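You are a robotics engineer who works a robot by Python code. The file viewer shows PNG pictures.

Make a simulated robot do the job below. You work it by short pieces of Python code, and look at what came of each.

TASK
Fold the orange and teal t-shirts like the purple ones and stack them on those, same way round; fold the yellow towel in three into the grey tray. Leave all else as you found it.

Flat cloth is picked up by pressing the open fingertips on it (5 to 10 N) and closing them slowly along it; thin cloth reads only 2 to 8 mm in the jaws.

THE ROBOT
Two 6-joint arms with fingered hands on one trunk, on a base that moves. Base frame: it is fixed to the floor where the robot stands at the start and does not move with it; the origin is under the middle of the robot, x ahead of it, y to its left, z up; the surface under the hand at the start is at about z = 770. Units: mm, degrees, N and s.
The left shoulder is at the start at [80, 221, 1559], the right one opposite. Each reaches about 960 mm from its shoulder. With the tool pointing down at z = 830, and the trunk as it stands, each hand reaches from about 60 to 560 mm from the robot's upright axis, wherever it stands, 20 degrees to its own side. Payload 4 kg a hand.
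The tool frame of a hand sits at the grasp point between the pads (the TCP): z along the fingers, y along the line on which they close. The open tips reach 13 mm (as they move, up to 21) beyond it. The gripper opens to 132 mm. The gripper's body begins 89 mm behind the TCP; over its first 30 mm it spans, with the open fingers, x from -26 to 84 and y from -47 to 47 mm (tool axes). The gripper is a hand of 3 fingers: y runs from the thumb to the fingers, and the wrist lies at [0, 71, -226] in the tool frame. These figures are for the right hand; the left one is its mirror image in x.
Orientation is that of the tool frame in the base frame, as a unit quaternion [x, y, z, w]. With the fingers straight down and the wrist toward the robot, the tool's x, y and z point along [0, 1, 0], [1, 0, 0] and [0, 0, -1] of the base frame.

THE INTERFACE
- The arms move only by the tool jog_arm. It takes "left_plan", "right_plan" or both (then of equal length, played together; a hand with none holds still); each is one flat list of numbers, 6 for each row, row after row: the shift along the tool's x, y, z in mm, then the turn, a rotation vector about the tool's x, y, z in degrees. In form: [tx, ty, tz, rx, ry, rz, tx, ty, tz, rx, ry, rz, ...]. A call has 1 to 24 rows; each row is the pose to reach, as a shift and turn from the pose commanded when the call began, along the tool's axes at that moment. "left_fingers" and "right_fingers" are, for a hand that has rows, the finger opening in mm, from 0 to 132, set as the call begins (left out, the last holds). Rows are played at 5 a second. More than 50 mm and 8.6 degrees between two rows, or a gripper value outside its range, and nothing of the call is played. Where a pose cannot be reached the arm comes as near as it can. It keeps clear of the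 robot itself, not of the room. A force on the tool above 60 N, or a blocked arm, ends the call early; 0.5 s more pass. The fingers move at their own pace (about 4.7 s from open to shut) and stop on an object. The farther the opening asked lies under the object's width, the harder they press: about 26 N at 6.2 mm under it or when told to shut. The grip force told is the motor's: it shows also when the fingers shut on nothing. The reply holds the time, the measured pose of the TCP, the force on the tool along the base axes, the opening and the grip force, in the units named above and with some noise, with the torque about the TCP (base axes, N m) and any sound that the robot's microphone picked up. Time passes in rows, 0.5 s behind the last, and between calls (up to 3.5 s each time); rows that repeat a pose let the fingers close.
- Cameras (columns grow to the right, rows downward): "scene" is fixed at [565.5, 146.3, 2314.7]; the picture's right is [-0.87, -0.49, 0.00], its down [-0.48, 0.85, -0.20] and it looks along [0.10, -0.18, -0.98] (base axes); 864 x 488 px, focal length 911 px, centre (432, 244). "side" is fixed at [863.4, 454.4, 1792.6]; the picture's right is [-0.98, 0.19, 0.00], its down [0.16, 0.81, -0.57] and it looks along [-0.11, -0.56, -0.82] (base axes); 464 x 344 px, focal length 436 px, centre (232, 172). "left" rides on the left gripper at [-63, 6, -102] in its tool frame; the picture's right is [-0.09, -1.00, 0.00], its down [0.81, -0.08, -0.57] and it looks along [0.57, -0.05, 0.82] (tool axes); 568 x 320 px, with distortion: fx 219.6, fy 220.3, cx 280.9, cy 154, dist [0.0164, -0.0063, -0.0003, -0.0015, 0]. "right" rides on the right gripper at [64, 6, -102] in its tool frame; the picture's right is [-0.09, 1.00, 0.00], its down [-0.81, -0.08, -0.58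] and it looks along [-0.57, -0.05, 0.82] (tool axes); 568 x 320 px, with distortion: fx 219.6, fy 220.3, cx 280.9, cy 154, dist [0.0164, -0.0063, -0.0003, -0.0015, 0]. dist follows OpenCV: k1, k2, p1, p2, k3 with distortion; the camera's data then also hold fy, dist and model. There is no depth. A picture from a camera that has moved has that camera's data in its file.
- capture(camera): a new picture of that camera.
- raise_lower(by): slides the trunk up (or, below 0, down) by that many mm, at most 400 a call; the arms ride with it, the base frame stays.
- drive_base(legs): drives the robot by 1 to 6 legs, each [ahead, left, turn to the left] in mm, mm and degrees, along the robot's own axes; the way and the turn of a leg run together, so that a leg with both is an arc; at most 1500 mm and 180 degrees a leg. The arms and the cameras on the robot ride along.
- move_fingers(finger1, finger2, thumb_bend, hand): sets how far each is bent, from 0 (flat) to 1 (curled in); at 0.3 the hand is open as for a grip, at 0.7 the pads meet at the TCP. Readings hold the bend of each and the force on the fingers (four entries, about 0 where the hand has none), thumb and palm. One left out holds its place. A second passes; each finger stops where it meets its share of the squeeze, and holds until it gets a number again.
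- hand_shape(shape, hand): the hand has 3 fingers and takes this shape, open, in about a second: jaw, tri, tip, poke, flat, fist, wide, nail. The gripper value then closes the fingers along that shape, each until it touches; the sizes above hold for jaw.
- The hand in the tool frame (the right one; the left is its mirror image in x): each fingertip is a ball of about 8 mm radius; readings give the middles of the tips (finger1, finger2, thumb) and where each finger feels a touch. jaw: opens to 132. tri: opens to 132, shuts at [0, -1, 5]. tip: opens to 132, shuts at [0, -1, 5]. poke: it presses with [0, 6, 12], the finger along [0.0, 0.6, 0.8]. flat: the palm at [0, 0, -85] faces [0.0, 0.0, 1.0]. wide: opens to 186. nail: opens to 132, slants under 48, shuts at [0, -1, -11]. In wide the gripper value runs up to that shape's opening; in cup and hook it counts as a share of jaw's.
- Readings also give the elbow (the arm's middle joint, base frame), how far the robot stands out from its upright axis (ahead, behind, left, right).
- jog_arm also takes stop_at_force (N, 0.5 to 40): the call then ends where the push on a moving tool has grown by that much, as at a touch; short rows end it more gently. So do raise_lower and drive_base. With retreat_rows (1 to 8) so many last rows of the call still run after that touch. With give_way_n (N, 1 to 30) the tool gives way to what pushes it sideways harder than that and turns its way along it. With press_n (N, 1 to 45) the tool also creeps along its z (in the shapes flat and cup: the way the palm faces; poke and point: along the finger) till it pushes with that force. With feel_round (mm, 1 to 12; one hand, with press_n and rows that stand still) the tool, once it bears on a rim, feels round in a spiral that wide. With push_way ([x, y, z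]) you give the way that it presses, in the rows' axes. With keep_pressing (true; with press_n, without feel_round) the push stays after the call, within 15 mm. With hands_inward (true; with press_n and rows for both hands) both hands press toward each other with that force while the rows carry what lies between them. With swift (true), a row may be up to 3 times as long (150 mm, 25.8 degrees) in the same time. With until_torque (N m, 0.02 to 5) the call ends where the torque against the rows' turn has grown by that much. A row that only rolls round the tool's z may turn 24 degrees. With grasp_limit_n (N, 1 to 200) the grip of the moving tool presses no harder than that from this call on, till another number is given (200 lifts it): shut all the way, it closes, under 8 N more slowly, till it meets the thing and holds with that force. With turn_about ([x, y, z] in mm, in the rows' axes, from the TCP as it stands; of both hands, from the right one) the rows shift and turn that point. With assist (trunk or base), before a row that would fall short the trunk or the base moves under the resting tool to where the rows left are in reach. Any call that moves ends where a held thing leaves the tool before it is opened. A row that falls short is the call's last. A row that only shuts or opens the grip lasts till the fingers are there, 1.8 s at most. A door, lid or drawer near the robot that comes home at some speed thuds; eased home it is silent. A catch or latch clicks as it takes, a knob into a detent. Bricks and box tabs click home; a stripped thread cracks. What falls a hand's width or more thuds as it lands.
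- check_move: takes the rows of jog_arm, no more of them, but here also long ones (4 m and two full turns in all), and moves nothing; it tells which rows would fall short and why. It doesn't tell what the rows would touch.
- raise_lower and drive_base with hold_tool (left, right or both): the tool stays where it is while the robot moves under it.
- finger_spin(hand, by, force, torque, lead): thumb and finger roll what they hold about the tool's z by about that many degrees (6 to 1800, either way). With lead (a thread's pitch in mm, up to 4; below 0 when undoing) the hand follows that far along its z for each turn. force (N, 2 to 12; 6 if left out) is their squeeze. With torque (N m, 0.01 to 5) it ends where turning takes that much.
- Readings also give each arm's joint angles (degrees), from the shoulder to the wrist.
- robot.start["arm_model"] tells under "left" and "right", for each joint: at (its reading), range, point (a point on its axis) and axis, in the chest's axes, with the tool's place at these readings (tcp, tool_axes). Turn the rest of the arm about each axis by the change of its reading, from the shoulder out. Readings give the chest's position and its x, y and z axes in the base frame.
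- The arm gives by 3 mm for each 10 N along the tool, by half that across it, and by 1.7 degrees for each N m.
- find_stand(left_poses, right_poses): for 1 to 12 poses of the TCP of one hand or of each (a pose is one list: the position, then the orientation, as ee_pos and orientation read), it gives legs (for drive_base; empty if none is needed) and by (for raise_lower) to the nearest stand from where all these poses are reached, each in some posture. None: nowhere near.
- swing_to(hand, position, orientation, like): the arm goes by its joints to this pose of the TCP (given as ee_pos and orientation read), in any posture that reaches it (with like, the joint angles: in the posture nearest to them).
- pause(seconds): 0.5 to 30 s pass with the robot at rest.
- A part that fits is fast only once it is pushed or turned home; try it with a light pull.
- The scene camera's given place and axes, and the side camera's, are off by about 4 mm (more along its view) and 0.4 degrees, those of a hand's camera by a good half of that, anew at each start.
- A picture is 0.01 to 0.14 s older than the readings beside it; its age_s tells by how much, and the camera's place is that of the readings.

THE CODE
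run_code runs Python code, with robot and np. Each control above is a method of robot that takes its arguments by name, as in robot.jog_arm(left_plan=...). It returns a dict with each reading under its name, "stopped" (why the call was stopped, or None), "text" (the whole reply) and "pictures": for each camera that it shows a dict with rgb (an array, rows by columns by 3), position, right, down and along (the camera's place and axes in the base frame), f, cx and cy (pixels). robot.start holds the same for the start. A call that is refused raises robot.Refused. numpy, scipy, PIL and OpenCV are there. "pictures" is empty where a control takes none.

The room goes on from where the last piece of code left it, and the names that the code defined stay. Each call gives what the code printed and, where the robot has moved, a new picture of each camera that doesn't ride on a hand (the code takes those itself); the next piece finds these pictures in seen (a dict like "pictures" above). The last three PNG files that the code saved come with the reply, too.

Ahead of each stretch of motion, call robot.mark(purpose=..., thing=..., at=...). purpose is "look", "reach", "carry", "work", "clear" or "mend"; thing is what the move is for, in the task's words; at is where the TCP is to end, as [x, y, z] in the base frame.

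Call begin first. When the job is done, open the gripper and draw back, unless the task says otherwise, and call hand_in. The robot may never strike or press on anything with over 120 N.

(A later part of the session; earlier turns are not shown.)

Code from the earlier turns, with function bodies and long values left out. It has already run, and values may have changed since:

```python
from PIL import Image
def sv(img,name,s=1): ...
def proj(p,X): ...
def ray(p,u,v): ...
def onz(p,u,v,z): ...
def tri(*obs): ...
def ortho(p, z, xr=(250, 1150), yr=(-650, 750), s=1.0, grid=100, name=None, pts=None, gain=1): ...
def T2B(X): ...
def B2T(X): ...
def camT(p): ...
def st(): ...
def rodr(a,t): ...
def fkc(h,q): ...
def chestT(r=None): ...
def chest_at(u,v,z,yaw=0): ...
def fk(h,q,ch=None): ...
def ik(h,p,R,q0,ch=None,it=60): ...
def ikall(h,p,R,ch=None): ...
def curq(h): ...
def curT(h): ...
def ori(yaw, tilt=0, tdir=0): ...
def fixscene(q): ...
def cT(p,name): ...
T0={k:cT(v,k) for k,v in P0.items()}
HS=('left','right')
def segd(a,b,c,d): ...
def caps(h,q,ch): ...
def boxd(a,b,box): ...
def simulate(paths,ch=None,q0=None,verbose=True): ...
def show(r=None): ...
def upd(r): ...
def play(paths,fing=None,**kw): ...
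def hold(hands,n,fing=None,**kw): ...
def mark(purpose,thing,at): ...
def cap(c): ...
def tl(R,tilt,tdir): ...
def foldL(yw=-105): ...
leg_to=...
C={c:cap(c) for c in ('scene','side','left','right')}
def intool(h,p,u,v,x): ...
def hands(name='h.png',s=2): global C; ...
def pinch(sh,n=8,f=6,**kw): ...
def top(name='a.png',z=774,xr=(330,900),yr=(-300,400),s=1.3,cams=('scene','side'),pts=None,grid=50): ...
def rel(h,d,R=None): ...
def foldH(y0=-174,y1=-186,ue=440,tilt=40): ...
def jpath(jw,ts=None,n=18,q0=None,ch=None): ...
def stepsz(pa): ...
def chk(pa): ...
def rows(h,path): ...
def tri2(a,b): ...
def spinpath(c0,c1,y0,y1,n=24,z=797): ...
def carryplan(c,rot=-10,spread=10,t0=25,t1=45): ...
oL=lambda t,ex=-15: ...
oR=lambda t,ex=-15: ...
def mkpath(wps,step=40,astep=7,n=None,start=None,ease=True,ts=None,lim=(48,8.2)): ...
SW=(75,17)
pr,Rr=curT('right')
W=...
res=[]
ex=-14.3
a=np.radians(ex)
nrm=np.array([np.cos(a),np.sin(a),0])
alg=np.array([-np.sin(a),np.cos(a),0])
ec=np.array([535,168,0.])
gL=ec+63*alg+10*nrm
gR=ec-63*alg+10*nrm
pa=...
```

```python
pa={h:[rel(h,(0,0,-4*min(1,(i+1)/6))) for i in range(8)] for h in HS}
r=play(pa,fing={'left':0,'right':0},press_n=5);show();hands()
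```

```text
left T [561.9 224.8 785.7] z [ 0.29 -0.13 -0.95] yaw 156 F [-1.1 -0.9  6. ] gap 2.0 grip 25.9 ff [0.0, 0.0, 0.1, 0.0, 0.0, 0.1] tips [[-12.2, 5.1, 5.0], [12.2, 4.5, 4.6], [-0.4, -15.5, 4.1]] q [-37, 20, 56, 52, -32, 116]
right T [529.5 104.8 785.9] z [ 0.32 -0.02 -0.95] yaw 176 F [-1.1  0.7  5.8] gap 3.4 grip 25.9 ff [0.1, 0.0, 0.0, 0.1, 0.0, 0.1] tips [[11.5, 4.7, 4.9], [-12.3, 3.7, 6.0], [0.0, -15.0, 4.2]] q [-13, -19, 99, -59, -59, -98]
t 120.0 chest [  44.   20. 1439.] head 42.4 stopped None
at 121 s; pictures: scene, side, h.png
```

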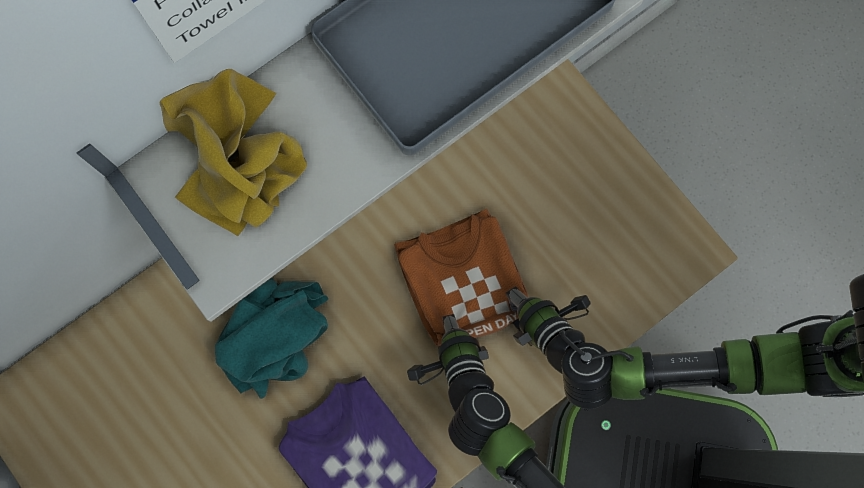

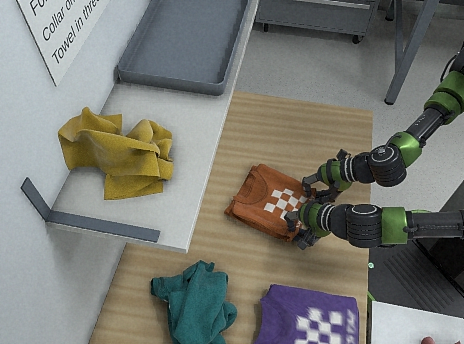

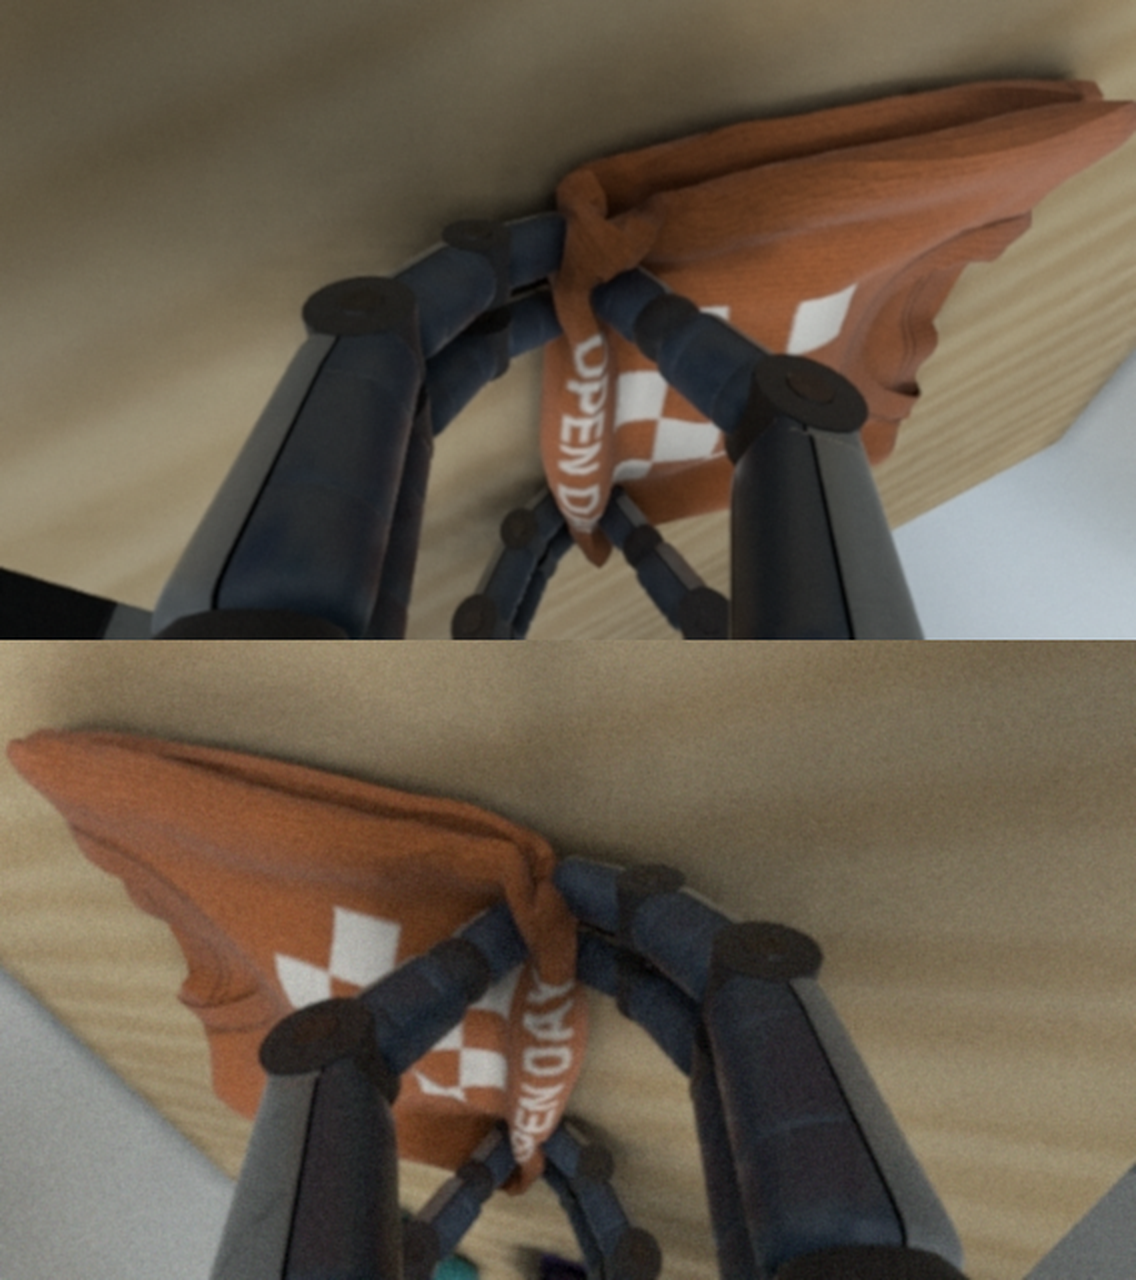

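```python
pL,RL=curT('left');pR,RR=curT('right');half=np.linalg.norm((pL-pR)[:2])/2;ex0=np.degrees(np.arctan2(-(pL-pR)[0],(pL-pR)[1]));print(half,ex0)
def pair(u,v,z,ex,t,spread=10):
    a=np.radians(ex);al=np.array([-np.sin(a),np.cos(a),0])
    return {h:(np.array([u,v,z])+sg*half*al,ori(180-sg*spread+ex,t,-sg*spread+ex)) for h,sg in (('left',1),('right',-1))}
def pw(*ps): return {h:[p[h] for p in ps] for h in HS}
mark('carry','orange t-shirt',(420,466,830))
pa=mkpath(pw(pair(575,160,870,ex0,18),pair(610,180,990,ex0+2,16),pair(610,300,1045,-6,14),pair(608,466,1040,0,14)),step=30)
q,_,_,_=simulate(pa)
pb=mkpath(pw(pair(595,466,995,0,18),pair(520,466,935,0,30),pair(450,466,870,0,42),pair(420,466,832,0,48)),step=25,start={h:pa[h][-1] for h in HS});simulate(pb,q0=q)
if chk(pa):
    r=play(pa);show();hands()
```

```text
62.144448665991085 -15.10544316840514
 rows 19 ikerr {'left': 0.3, 'right': 0.3} margin {'left': (23, 5, 9), 'right': (21, 2, 8)} jump {'left': 5, 'right': 6} clear {'arms': (39, 'hand', 'hand', 18)} qend {'left': [-12, 43, 62, 36, -64, 136], 'right': [-21, 27, 89, -41, -80, -133]}
 rows 13 ikerr {'left': 0.2, 'right': 0.2} margin {'left': (38, 5, 0), 'right': (30, 4, 12)} jump {'left': 8, 'right': 8} clear {'arms': (30, 'fore2', 'wrist', 12), ('left', 'redcloth'): (22, 'fing', 12), ('right', 'redcloth'): (22, 'fing', 12), ('left', 'counter'): (50, 'fing', 12), ('right', 'counter'): (50, 'fing', 12)} qend {'left': [9, 11, 59, 98, -63, 69], 'right': [-53, 19, 48, -90, -85, -67]}
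every row is in reach
left T [ 609.1  528.7 1037.4] z [ 0.23 -0.04 -0.97] yaw 170 F [-0.5 -0.8 -0.8] gap 2.0 grip 25.8 ff [0.0, 0.1, 0.0, 0.0, 0.0, 0.1] tips [[-12.2, 5.1, 5.0], [12.2, 4.5, 4.6], [-0.3, -14.1, 4.1]] q [-12, 42, 64, 35, -65, 136]
right T [ 610.4  403.7 1035.6] z [ 0.23  0.04 -0.97] yaw -170 F [ 0.   0.2 -0.8] gap 3.4 grip 25.7 ff [0.1, 0.0, 0.0, 0.0, 0.1, 0.0] tips [[12.4, 4.4, 4.9], [-12.3, 3.7, 6.0], [0.0, -15.5, 3.6]] q [-21, 27, 90, -41, -81, -134]
t 126.1 chest [  47.   23. 1439.] head 42.4 stopped None
at 126 s; pictures: scene, side, h.png
```

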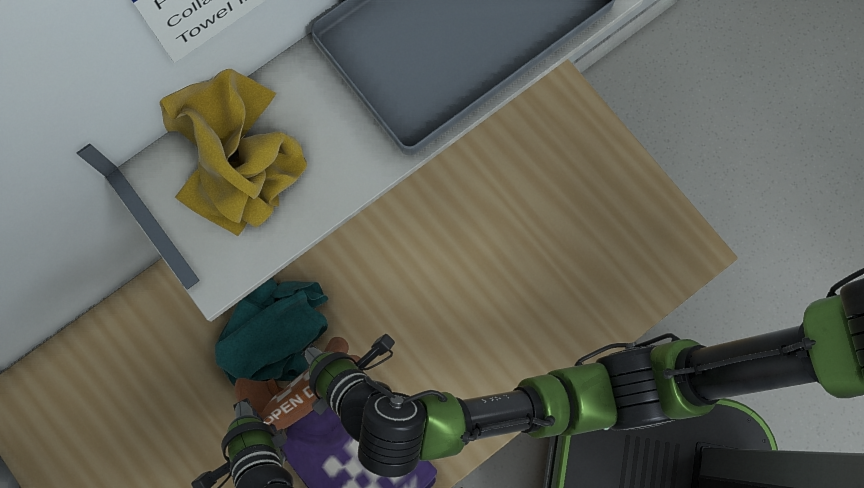

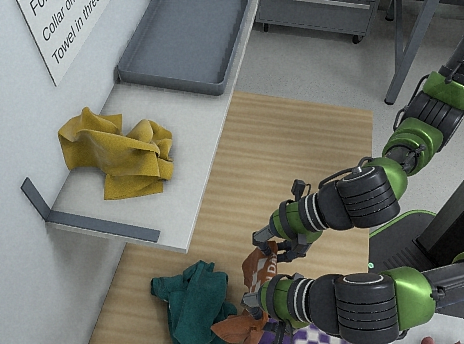

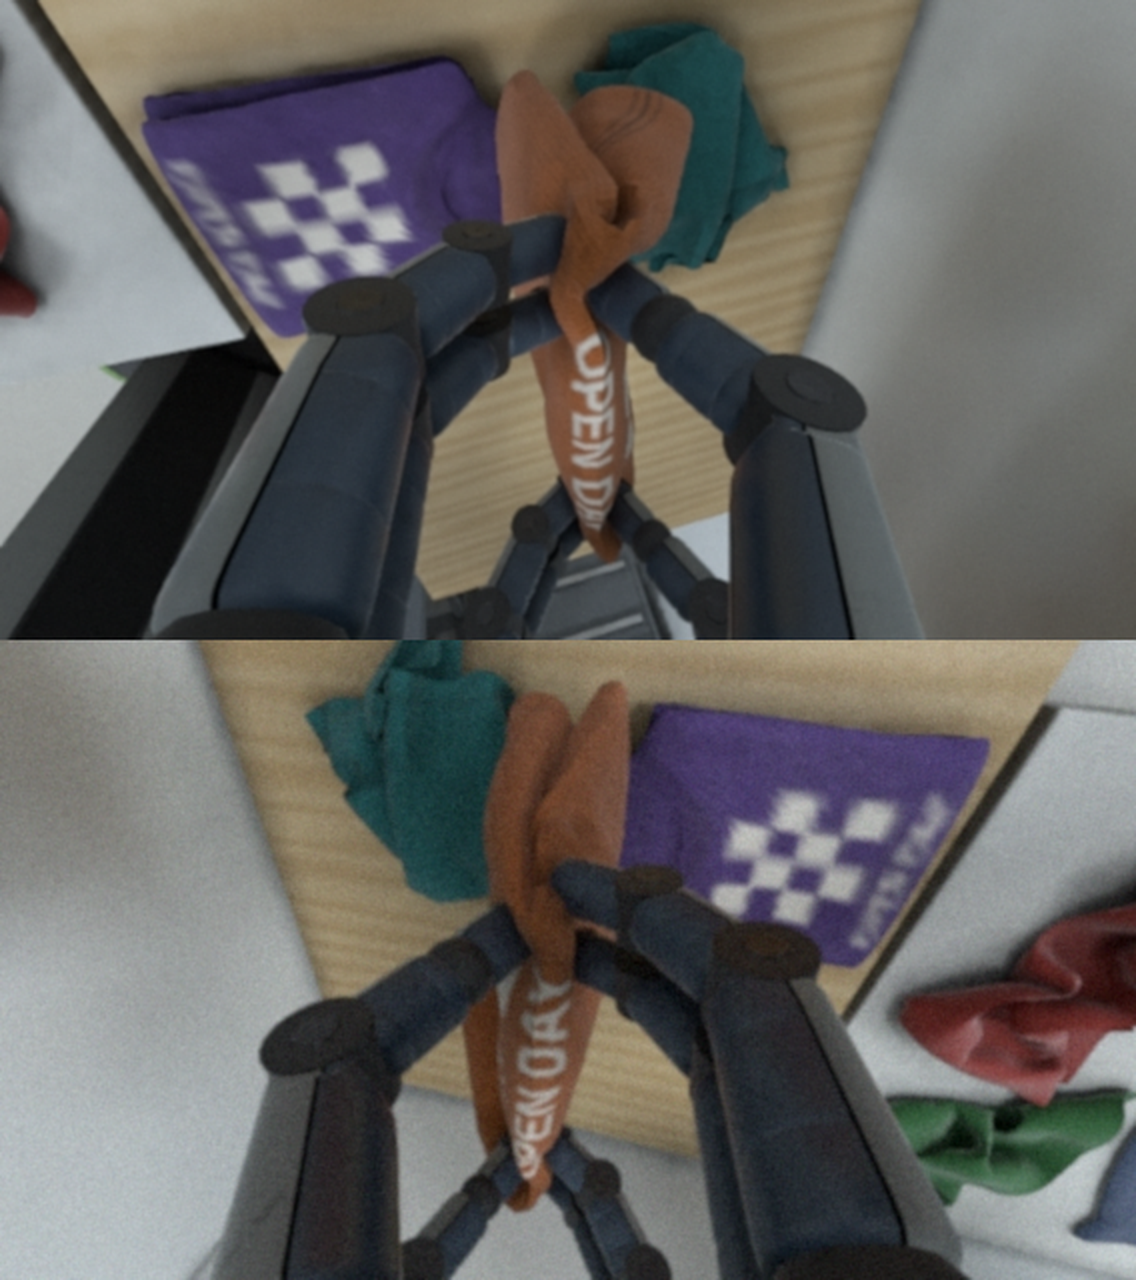

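```python
def crop(c,box,s):
    im=Image.fromarray(C[c]['rgb']).crop(box);return im.resize((int(im.width*s),int(im.height*s)),Image.LANCZOS)
def tile(ims,name):
    W=sum(i.width for i in ims);H=max(i.height for i in ims);o=Image.new('RGB',(W,H));x=0
    for i in ims:o.paste(i,(x,0));x+=i.width
    o.save(name)
tile([crop('scene',(200,310,380,470),4.5),crop('side',(190,225,300,344),6)],'a.png')
tile([crop('left',(220,15,370,175),5),crop('right',(210,5,360,165),5)],'b.png')
for z in (840,860,900):
    print(z,onz(C['left'],262,36,z).round(),onz(C['left'],345,60,z).round(),onz(C['left'],300,43,z).round(),onz(C['right'],306,21,z).round(),onz(C['right'],268,27,z).round(),'side',onz(C['side'],210,328,z).round())
```

```text
840 [635. 549. 840.] [747. 506. 840.] [683. 536. 840.] [630. 366. 840.] [675. 377. 840.] side [716. 513. 840.]
860 [632. 552. 860.] [737. 512. 860.] [676. 540. 860.] [627. 364. 860.] [669. 374. 860.] side [714. 518. 860.]
900 [626. 559. 900.] [716. 525. 900.] [664. 548. 900.] [622. 360. 900.] [658. 369. 900.] side [710. 528. 900.]
at 126 s; pictures: a.png, b.png
```

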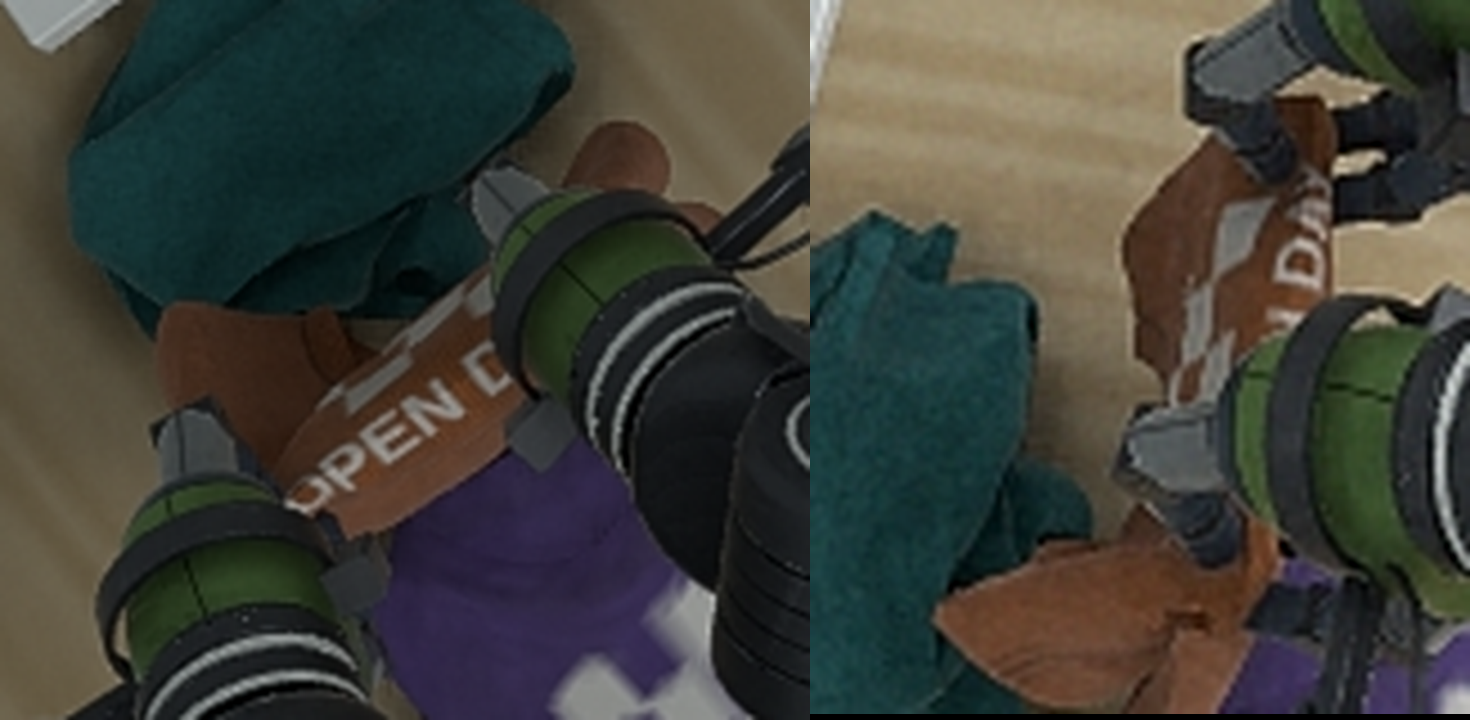

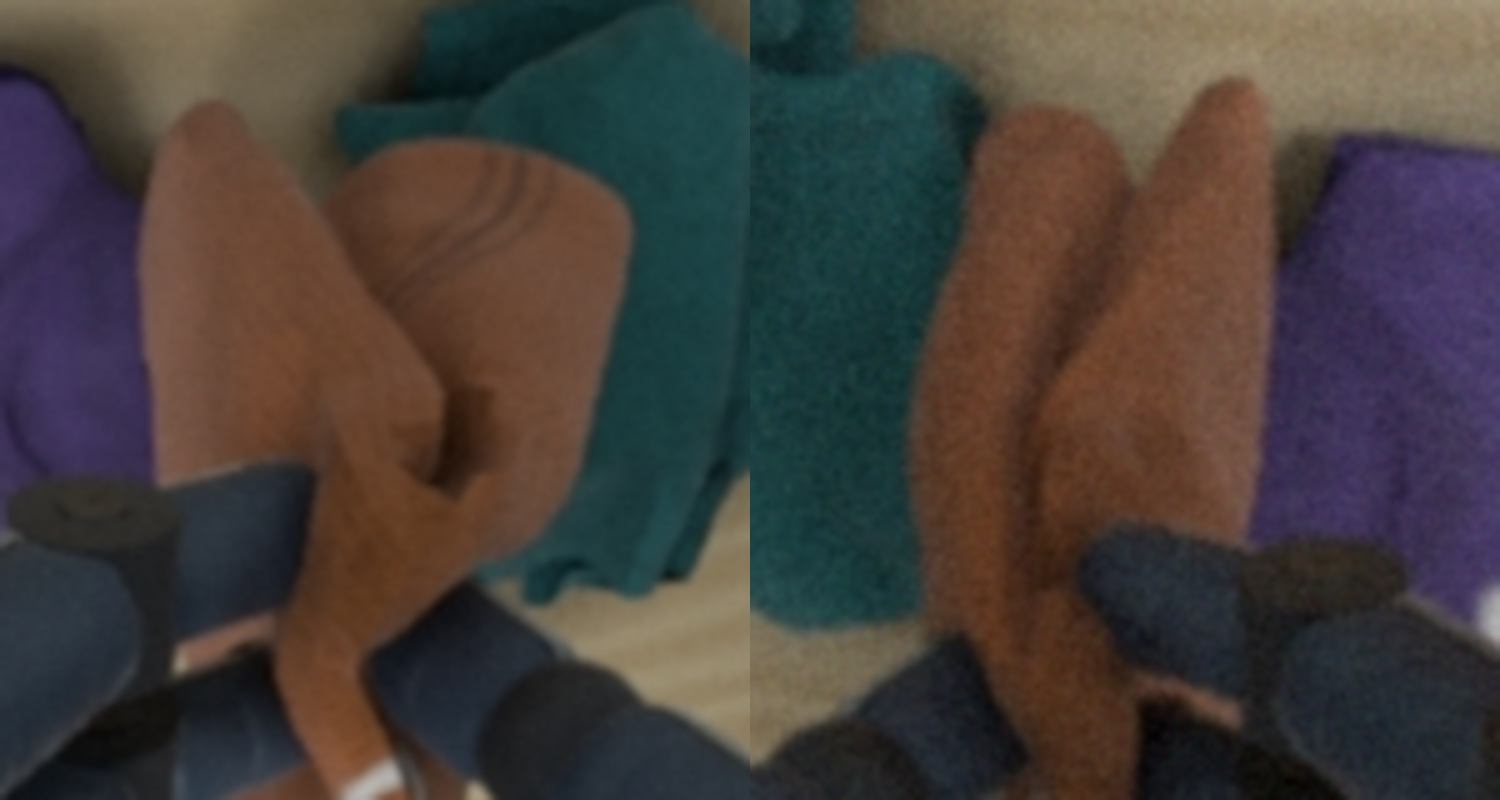

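```python
pb=mkpath(pw(pair(588,469,1003,0,18),pair(520,469,935,0,30),pair(452,468,870,0,42),pair(422,467,836,0,47)),step=20);simulate(pb)
if chk(pb):
    r=play(pb);show();hands();top(s=2.2,xr=(350,700),yr=(300,620),z=825)
```

```text
rows 16 ikerr {'left': 0.2, 'right': 0.2} margin {'left': (37, 5, 0), 'right': (31, 4, 15)} jump {'left': 6, 'right': 6} clear {'arms': (29, 'fore2', 'wrist', 15), ('left', 'redcloth'): (27, 'fing', 15), ('right', 'redcloth'): (27, 'fing', 15), ('left', 'counter'): (55, 'fing', 15), ('right', 'counter'): (55, 'fing', 15)} qend {'left': [9, 10, 62, 96, -62, 72], 'right': [-52, 18, 51, -89, -84, -70]}
every row is in reach
left T [420.6 528.6 836. ] z [ 0.72 -0.13 -0.68] yaw 170 F [-1.3 -0.7 -0.2] gap 2.4 grip 25.6 ff [0.1, 0.0, 0.0, 0.0, 0.1, 0.0] tips [[-11.6, 4.1, 5.4], [12.0, 3.2, 3.3], [-0.3, -14.1, 4.1]] q [9, 10, 64, 96, -62, 72]
right T [422.5 405.3 835.2] z [ 0.72  0.12 -0.68] yaw -170 F [-0.7  1.3 -2.6] gap 3.2 grip 26.7 ff [0.0, 0.0, 0.0, 0.0, 0.1, 0.0] tips [[12.4, 4.4, 4.9], [-12.3, 3.7, 6.0], [0.0, -15.5, 3.6]] q [-52, 18, 52, -89, -84, -69]
t 130.5 chest [  44.   23. 1439.] head 42.4 stopped None
at 131 s; pictures: scene, side, h.png, a.png
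```

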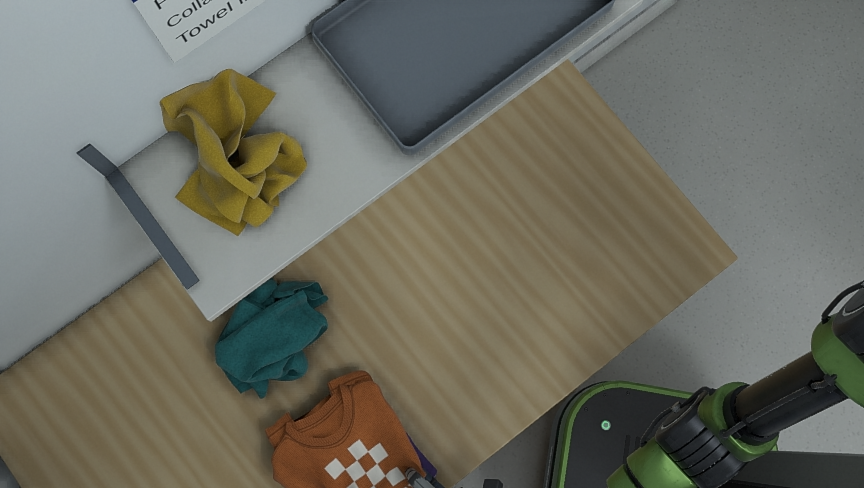

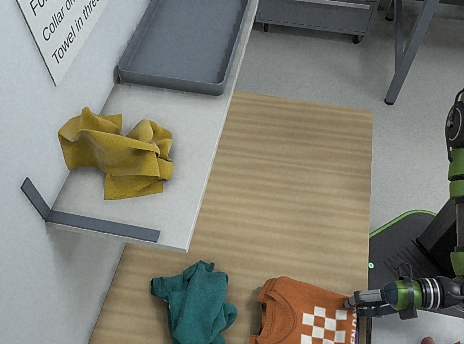

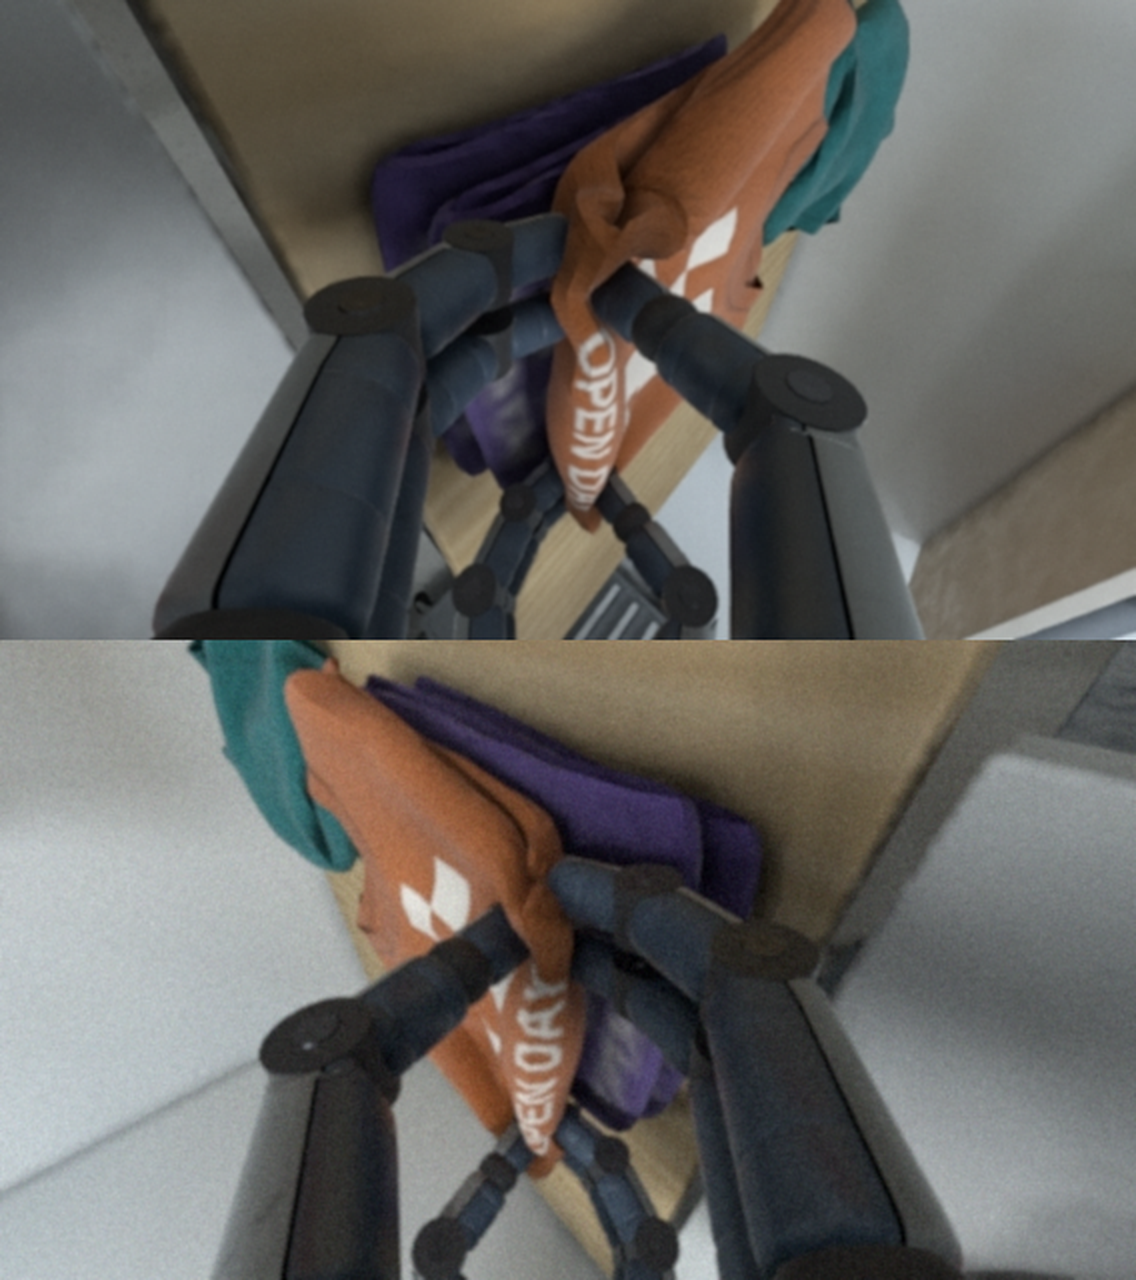

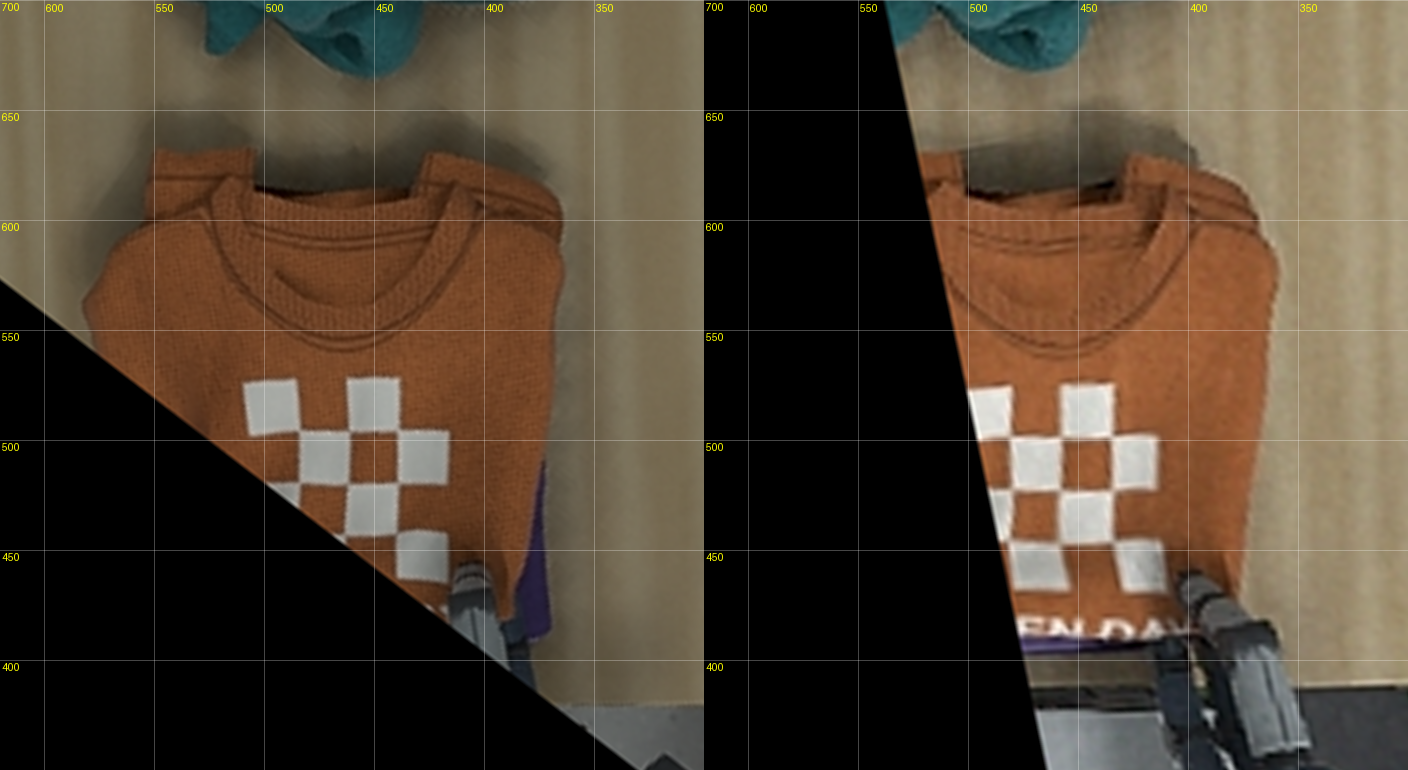

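```python
r=play(mkpath({h:[rel(h,(-6,0,-2))] for h in HS},n=2,ease=False))
mark('clear','orange t-shirt',(380,466,880))
P_={h:curT(h) for h in HS}
pa={h:[(P_[h][0]+np.array(d,float),P_[h][1]) for d in ((0,0,1),(0,0,2),(0,0,3),(0,0,4),(-5,0,5),(-16,0,8),(-28,0,18),(-36,0,34),(-38,0,50))] for h in HS}
simulate(pa)
if chk(pa):
    r=play(pa,fing={'left':30,'right':30});show();hands();top(s=2.2,xr=(350,700),yr=(300,620),z=825)
```

```text
rows 9 ikerr {'left': 0.2, 'right': 0.2} margin {'left': (49, 4, 7), 'right': (25, 4, 8)} jump {'left': 5, 'right': 4} clear {('left', 'redcloth'): (16, 'fing', 6), ('left', 'counter'): (52, 'fing', 0), ('right', 'redcloth'): (15, 'fing', 6), ('right', 'counter'): (51, 'fing', 0), 'arms': (13, 'fore2', 'wrist', 8)} qend {'left': [14, 3, 79, 90, -66, 84], 'right': [-58, 16, 63, -87, -90, -79]}
every row is in reach
left T [377.2 528.5 883.6] z [ 0.72 -0.13 -0.68] yaw 170 F [-1.3 -1.  -0.7] gap 29.2 grip 0.0 ff [0.0, 0.0, 0.0, 0.0, 0.1, 0.1] tips [[-12.5, 22.5, 5.5], [11.2, 23.2, 5.7], [0.4, -24.1, 4.1]] q [14, 3, 80, 90, -66, 84]
right T [378.1 405.3 883.2] z [ 0.73  0.12 -0.68] yaw -170 F [-0.5  1.4 -3.1] gap 29.8 grip 0.1 ff [0.0, 0.1, 0.0, 0.0, 0.0, 0.1] tips [[11.6, 22.6, 4.9], [-12.2, 22.9, 5.3], [-0.5, -23.8, 3.9]] q [-58, 15, 64, -87, -90, -79]
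t 134.6 chest [  44.   23. 1439.] head 42.4 stopped None
at 135 s; pictures: scene, side, h.png, a.png
```

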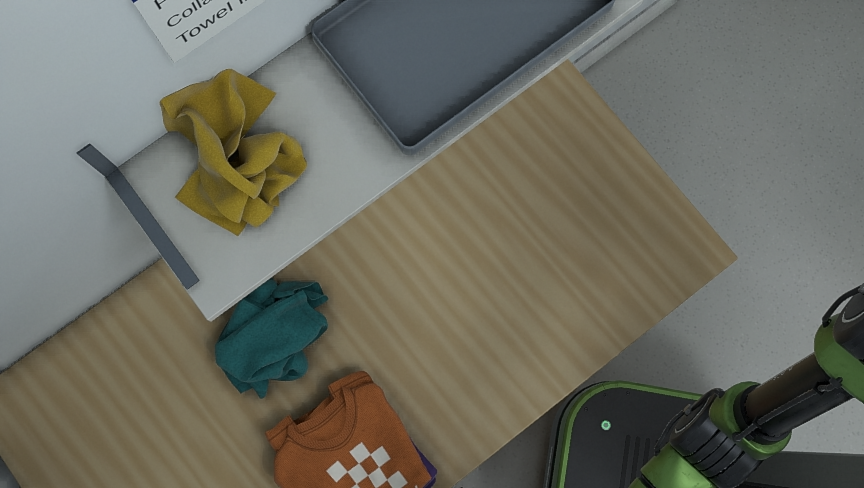

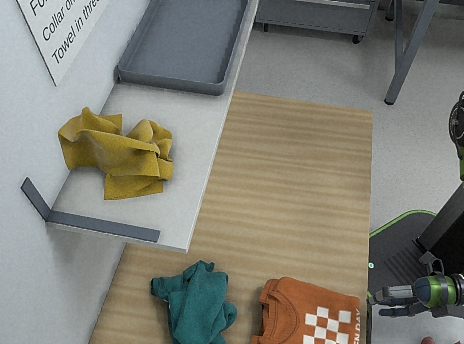

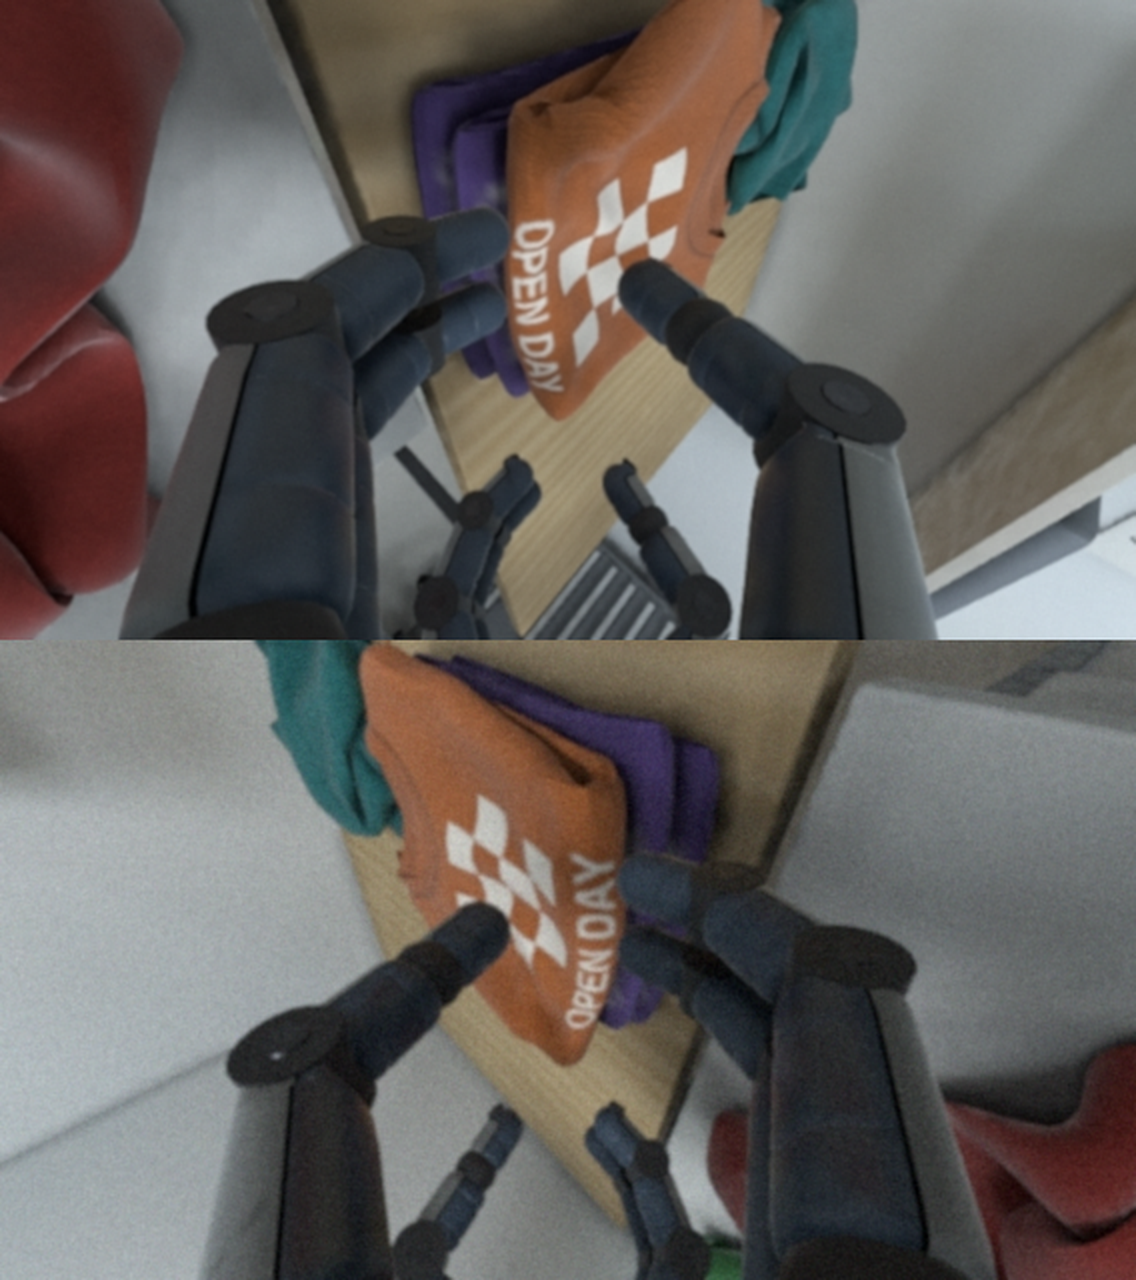

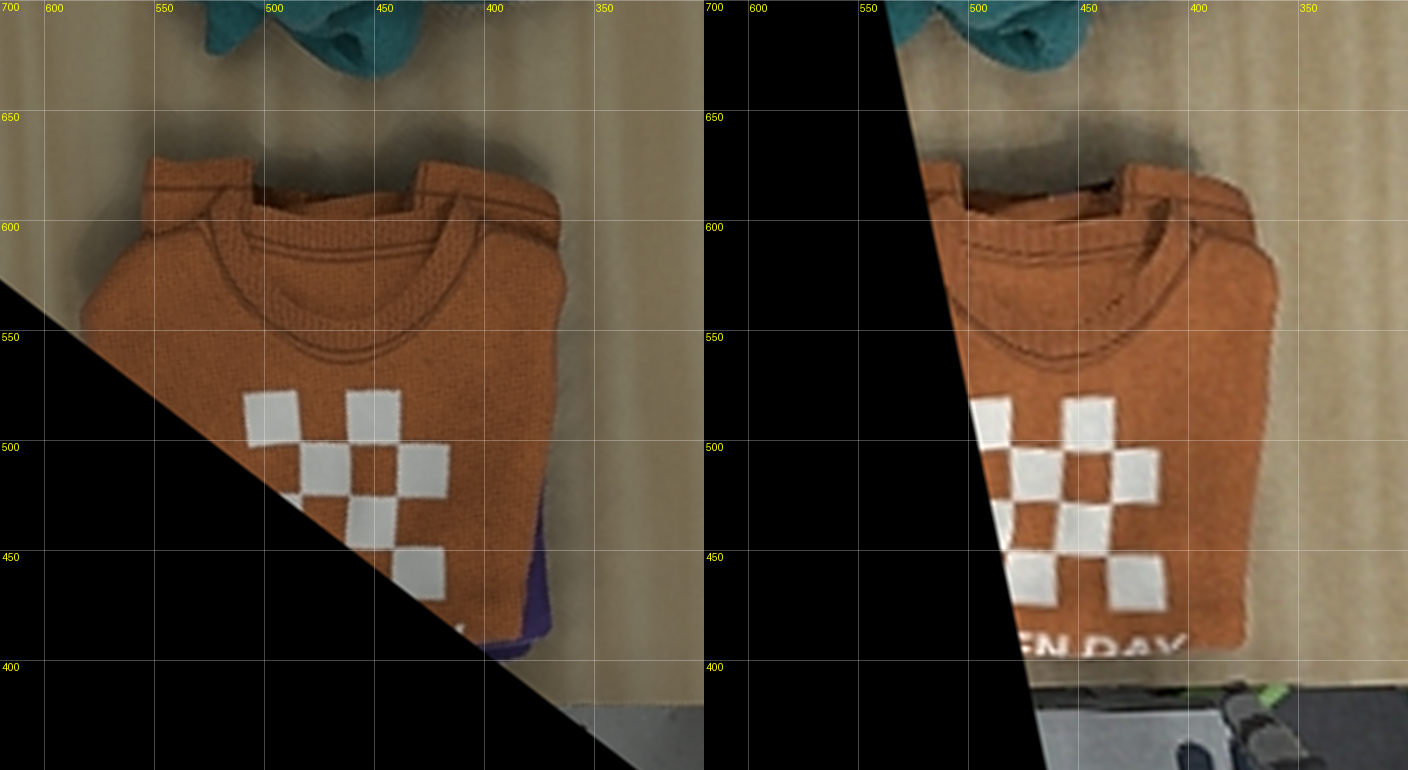

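```python
def avg(c,n=6):
    ps=[cap(c) for i in range(n)];q=dict(ps[0]);q['rgb']=np.mean([p['rgb'].astype(float) for p in ps],0).round().astype(np.uint8);return q
def enh(im,g=0.6,k=1.25):
    a=np.array(im).astype(float)/255;return Image.fromarray((np.clip(a**g*k-0.12,0,1)*255).astype(np.uint8))
for c in ('scene','side'):C[c]=avg(c)
tile([enh(ortho(C[c],810,xr=(640,920),yr=(310,590),s=2.7,grid=50)) for c in ('scene','side')],'a.png')
tile([enh(crop('scene',(205,268,340,405),6)),enh(crop('side',(145,255,245,344),7.5))],'b.png')
```

```text
at 135 s; pictures: a.png, b.png
```

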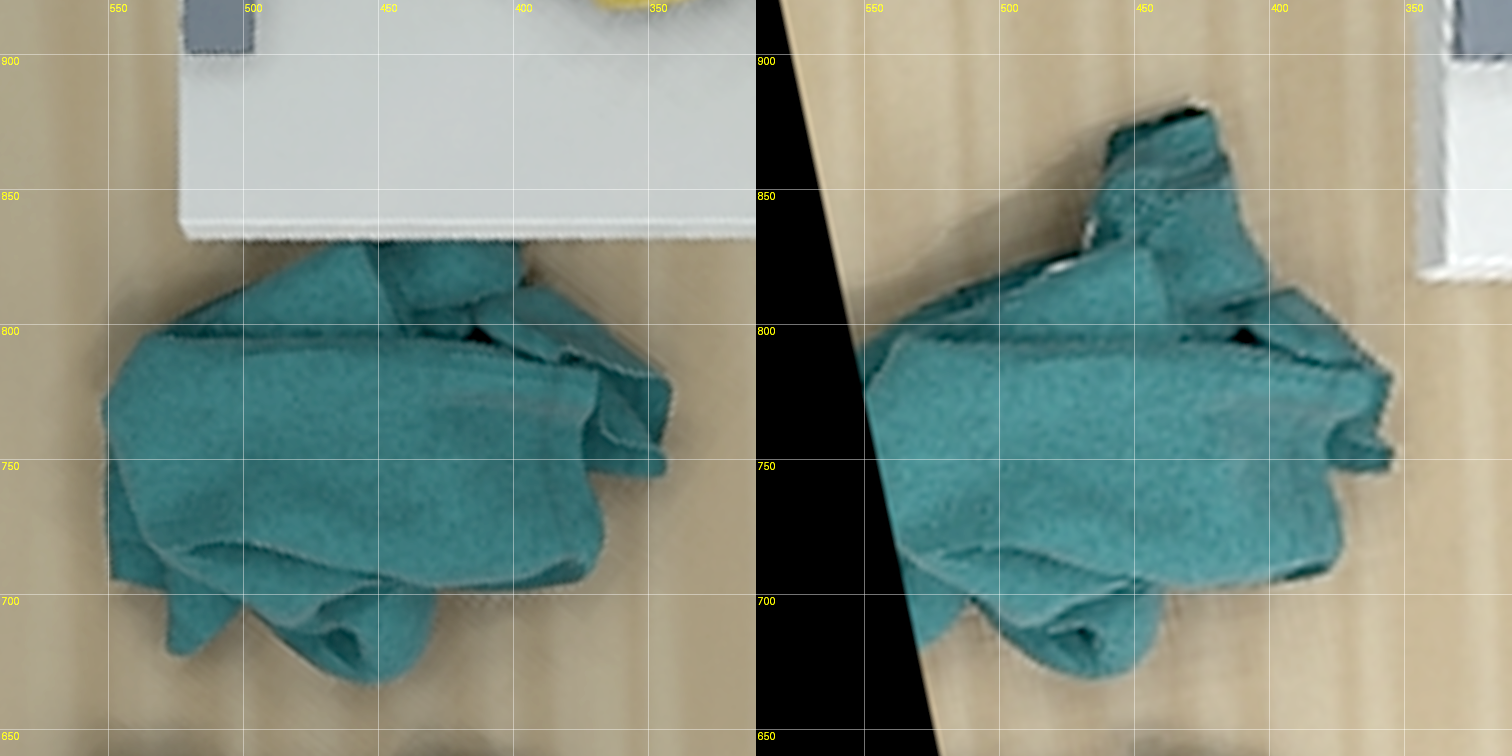

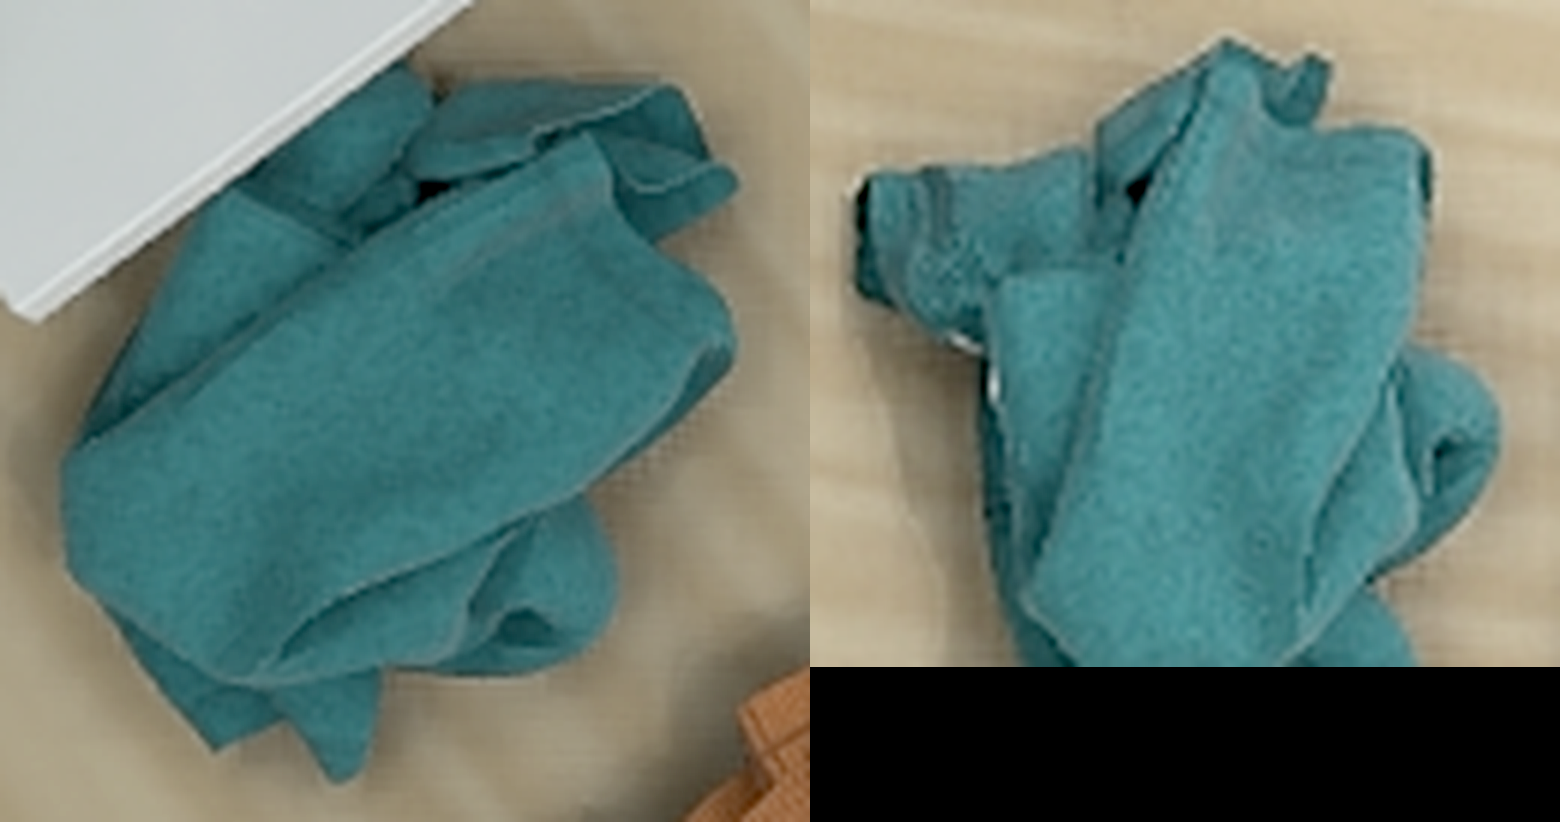

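```python
W={'left':[((420,545,915),ori(160,42,5)),((505,565,925),ori(135,32,15))],'right':[((450,330,925),ori(192,40,12)),((630,270,915),ori(200,24,22))]}
pa=mkpath(W);q,_,_,_=simulate(pa)
for b in ((80,23,1439,30),(120,25,1439,15),(120,25,1320,15)):simulate({h:pa[h][-1:] for h in HS},chest_at(*b),q)
if chk(pa):
    mark('reach','teal t-shirt',(780,372,820))
    r=play(pa,fing={'left':90,'right':44});show()
    r=upd(robot.drive_base(legs=[leg_to(118,25,15)],hold_tool='both'))
    r=upd(robot.raise_lower(by=-120,hold_tool='both'));show();hands()
```

```text
rows 10 ikerr {'left': 0.3, 'right': 0.1} margin {'left': (44, 4, 8), 'right': (27, 4, 0)} jump {'left': 4, 'right': 10} clear {('left', 'redcloth'): (46, 'fing', 0), ('right', 'redcloth'): (50, 'fing', 0), 'arms': (25, 'fore2', 'wrist', 0)} qend {'left': [-1, 23, 71, 58, -71, 74], 'right': [-10, 0, 100, -39, -48, -135]}
 rows 1 ikerr {'left': 0.1, 'right': 0.0} margin {'left': (36, 4, 0), 'right': (42, 5, 0)} jump {'left': 0, 'right': 0} clear {} qend {'left': [17, 11, 88, 58, -79, 76], 'right': [-26, 5, 95, -43, -50, -130]}
 rows 1 ikerr {'left': 0.1, 'right': 0.0} margin {'left': (26, 4, 0), 'right': (45, 5, 0)} jump {'left': 0, 'right': 0} clear {} qend {'left': [42, 1, 100, 60, -89, 73], 'right': [-44, 10, 88, -45, -51, -127]}
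 rows 1 ikerr {'left': 0.0, 'right': 0.1} margin {'left': (17, 4, 0), 'right': (30, 5, 0)} jump {'left': 0, 'right': 0} clear {} qend {'left': [42, 6, 115, 61, -98, 90], 'right': [-44, 14, 104, -37, -65, -142]}
every row is in reach
left T [505.4 566.  925.4] z [ 0.51  0.14 -0.85] yaw 131 F [ 0.1 -0.3  0.3] gap 90.8 grip 0.0 ff [0.0, 0.1, 0.1, 0.0, 0.0, 0.1] tips [[-12.2, 52.1, 4.8], [12.0, 53.0, 4.6], [0.0, -53.7, 4.9]] q [-1, 23, 72, 57, -72, 75]
right T [630.9 270.5 914.2] z [ 0.37  0.16 -0.91] yaw -160 F [-0.7  0.6 -1.6] gap 43.4 grip 0.0 ff [0.0, 0.0, 0.0, 0.1, 0.0, 0.1] tips [[11.9, 30.0, 4.8], [-11.5, 29.5, 6.6], [0.7, -30.5, 4.0]] q [-10, 0, 101, -39, -48, -135]
t 138.0 chest [  46.   23. 1439.] head 42.4 stopped None
left T [504.4 565.4 925.7] z [ 0.51  0.14 -0.85] yaw 131 F [-0.2 -0.6  0.2] gap 90.8 grip 0.0 ff [0.0, 0.0, 0.0, 0.0, 0.0, 0.1] tips [[-12.2, 52.1, 4.8], [12.0, 53.0, 4.6], [0.0, -53.7, 4.9]] q [43, 6, 116, 62, -99, 90]
right T [629.9 270.1 914.3] z [ 0.37  0.16 -0.91] yaw -160 F [ 0.8  0.5 -1.7] gap 43.4 grip 0.1 ff [0.0, 0.1, 0.0, 0.0, 0.0, 0.0] tips [[11.9, 30.0, 4.8], [-11.5, 29.5, 6.6], [0.7, -30.5, 4.0]] q [-44, 13, 105, -38, -66, -142]
t 144.9 chest [ 123.   26. 1320.] head 15.2 stopped None
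at 145 s; pictures: scene, side, h.png
```

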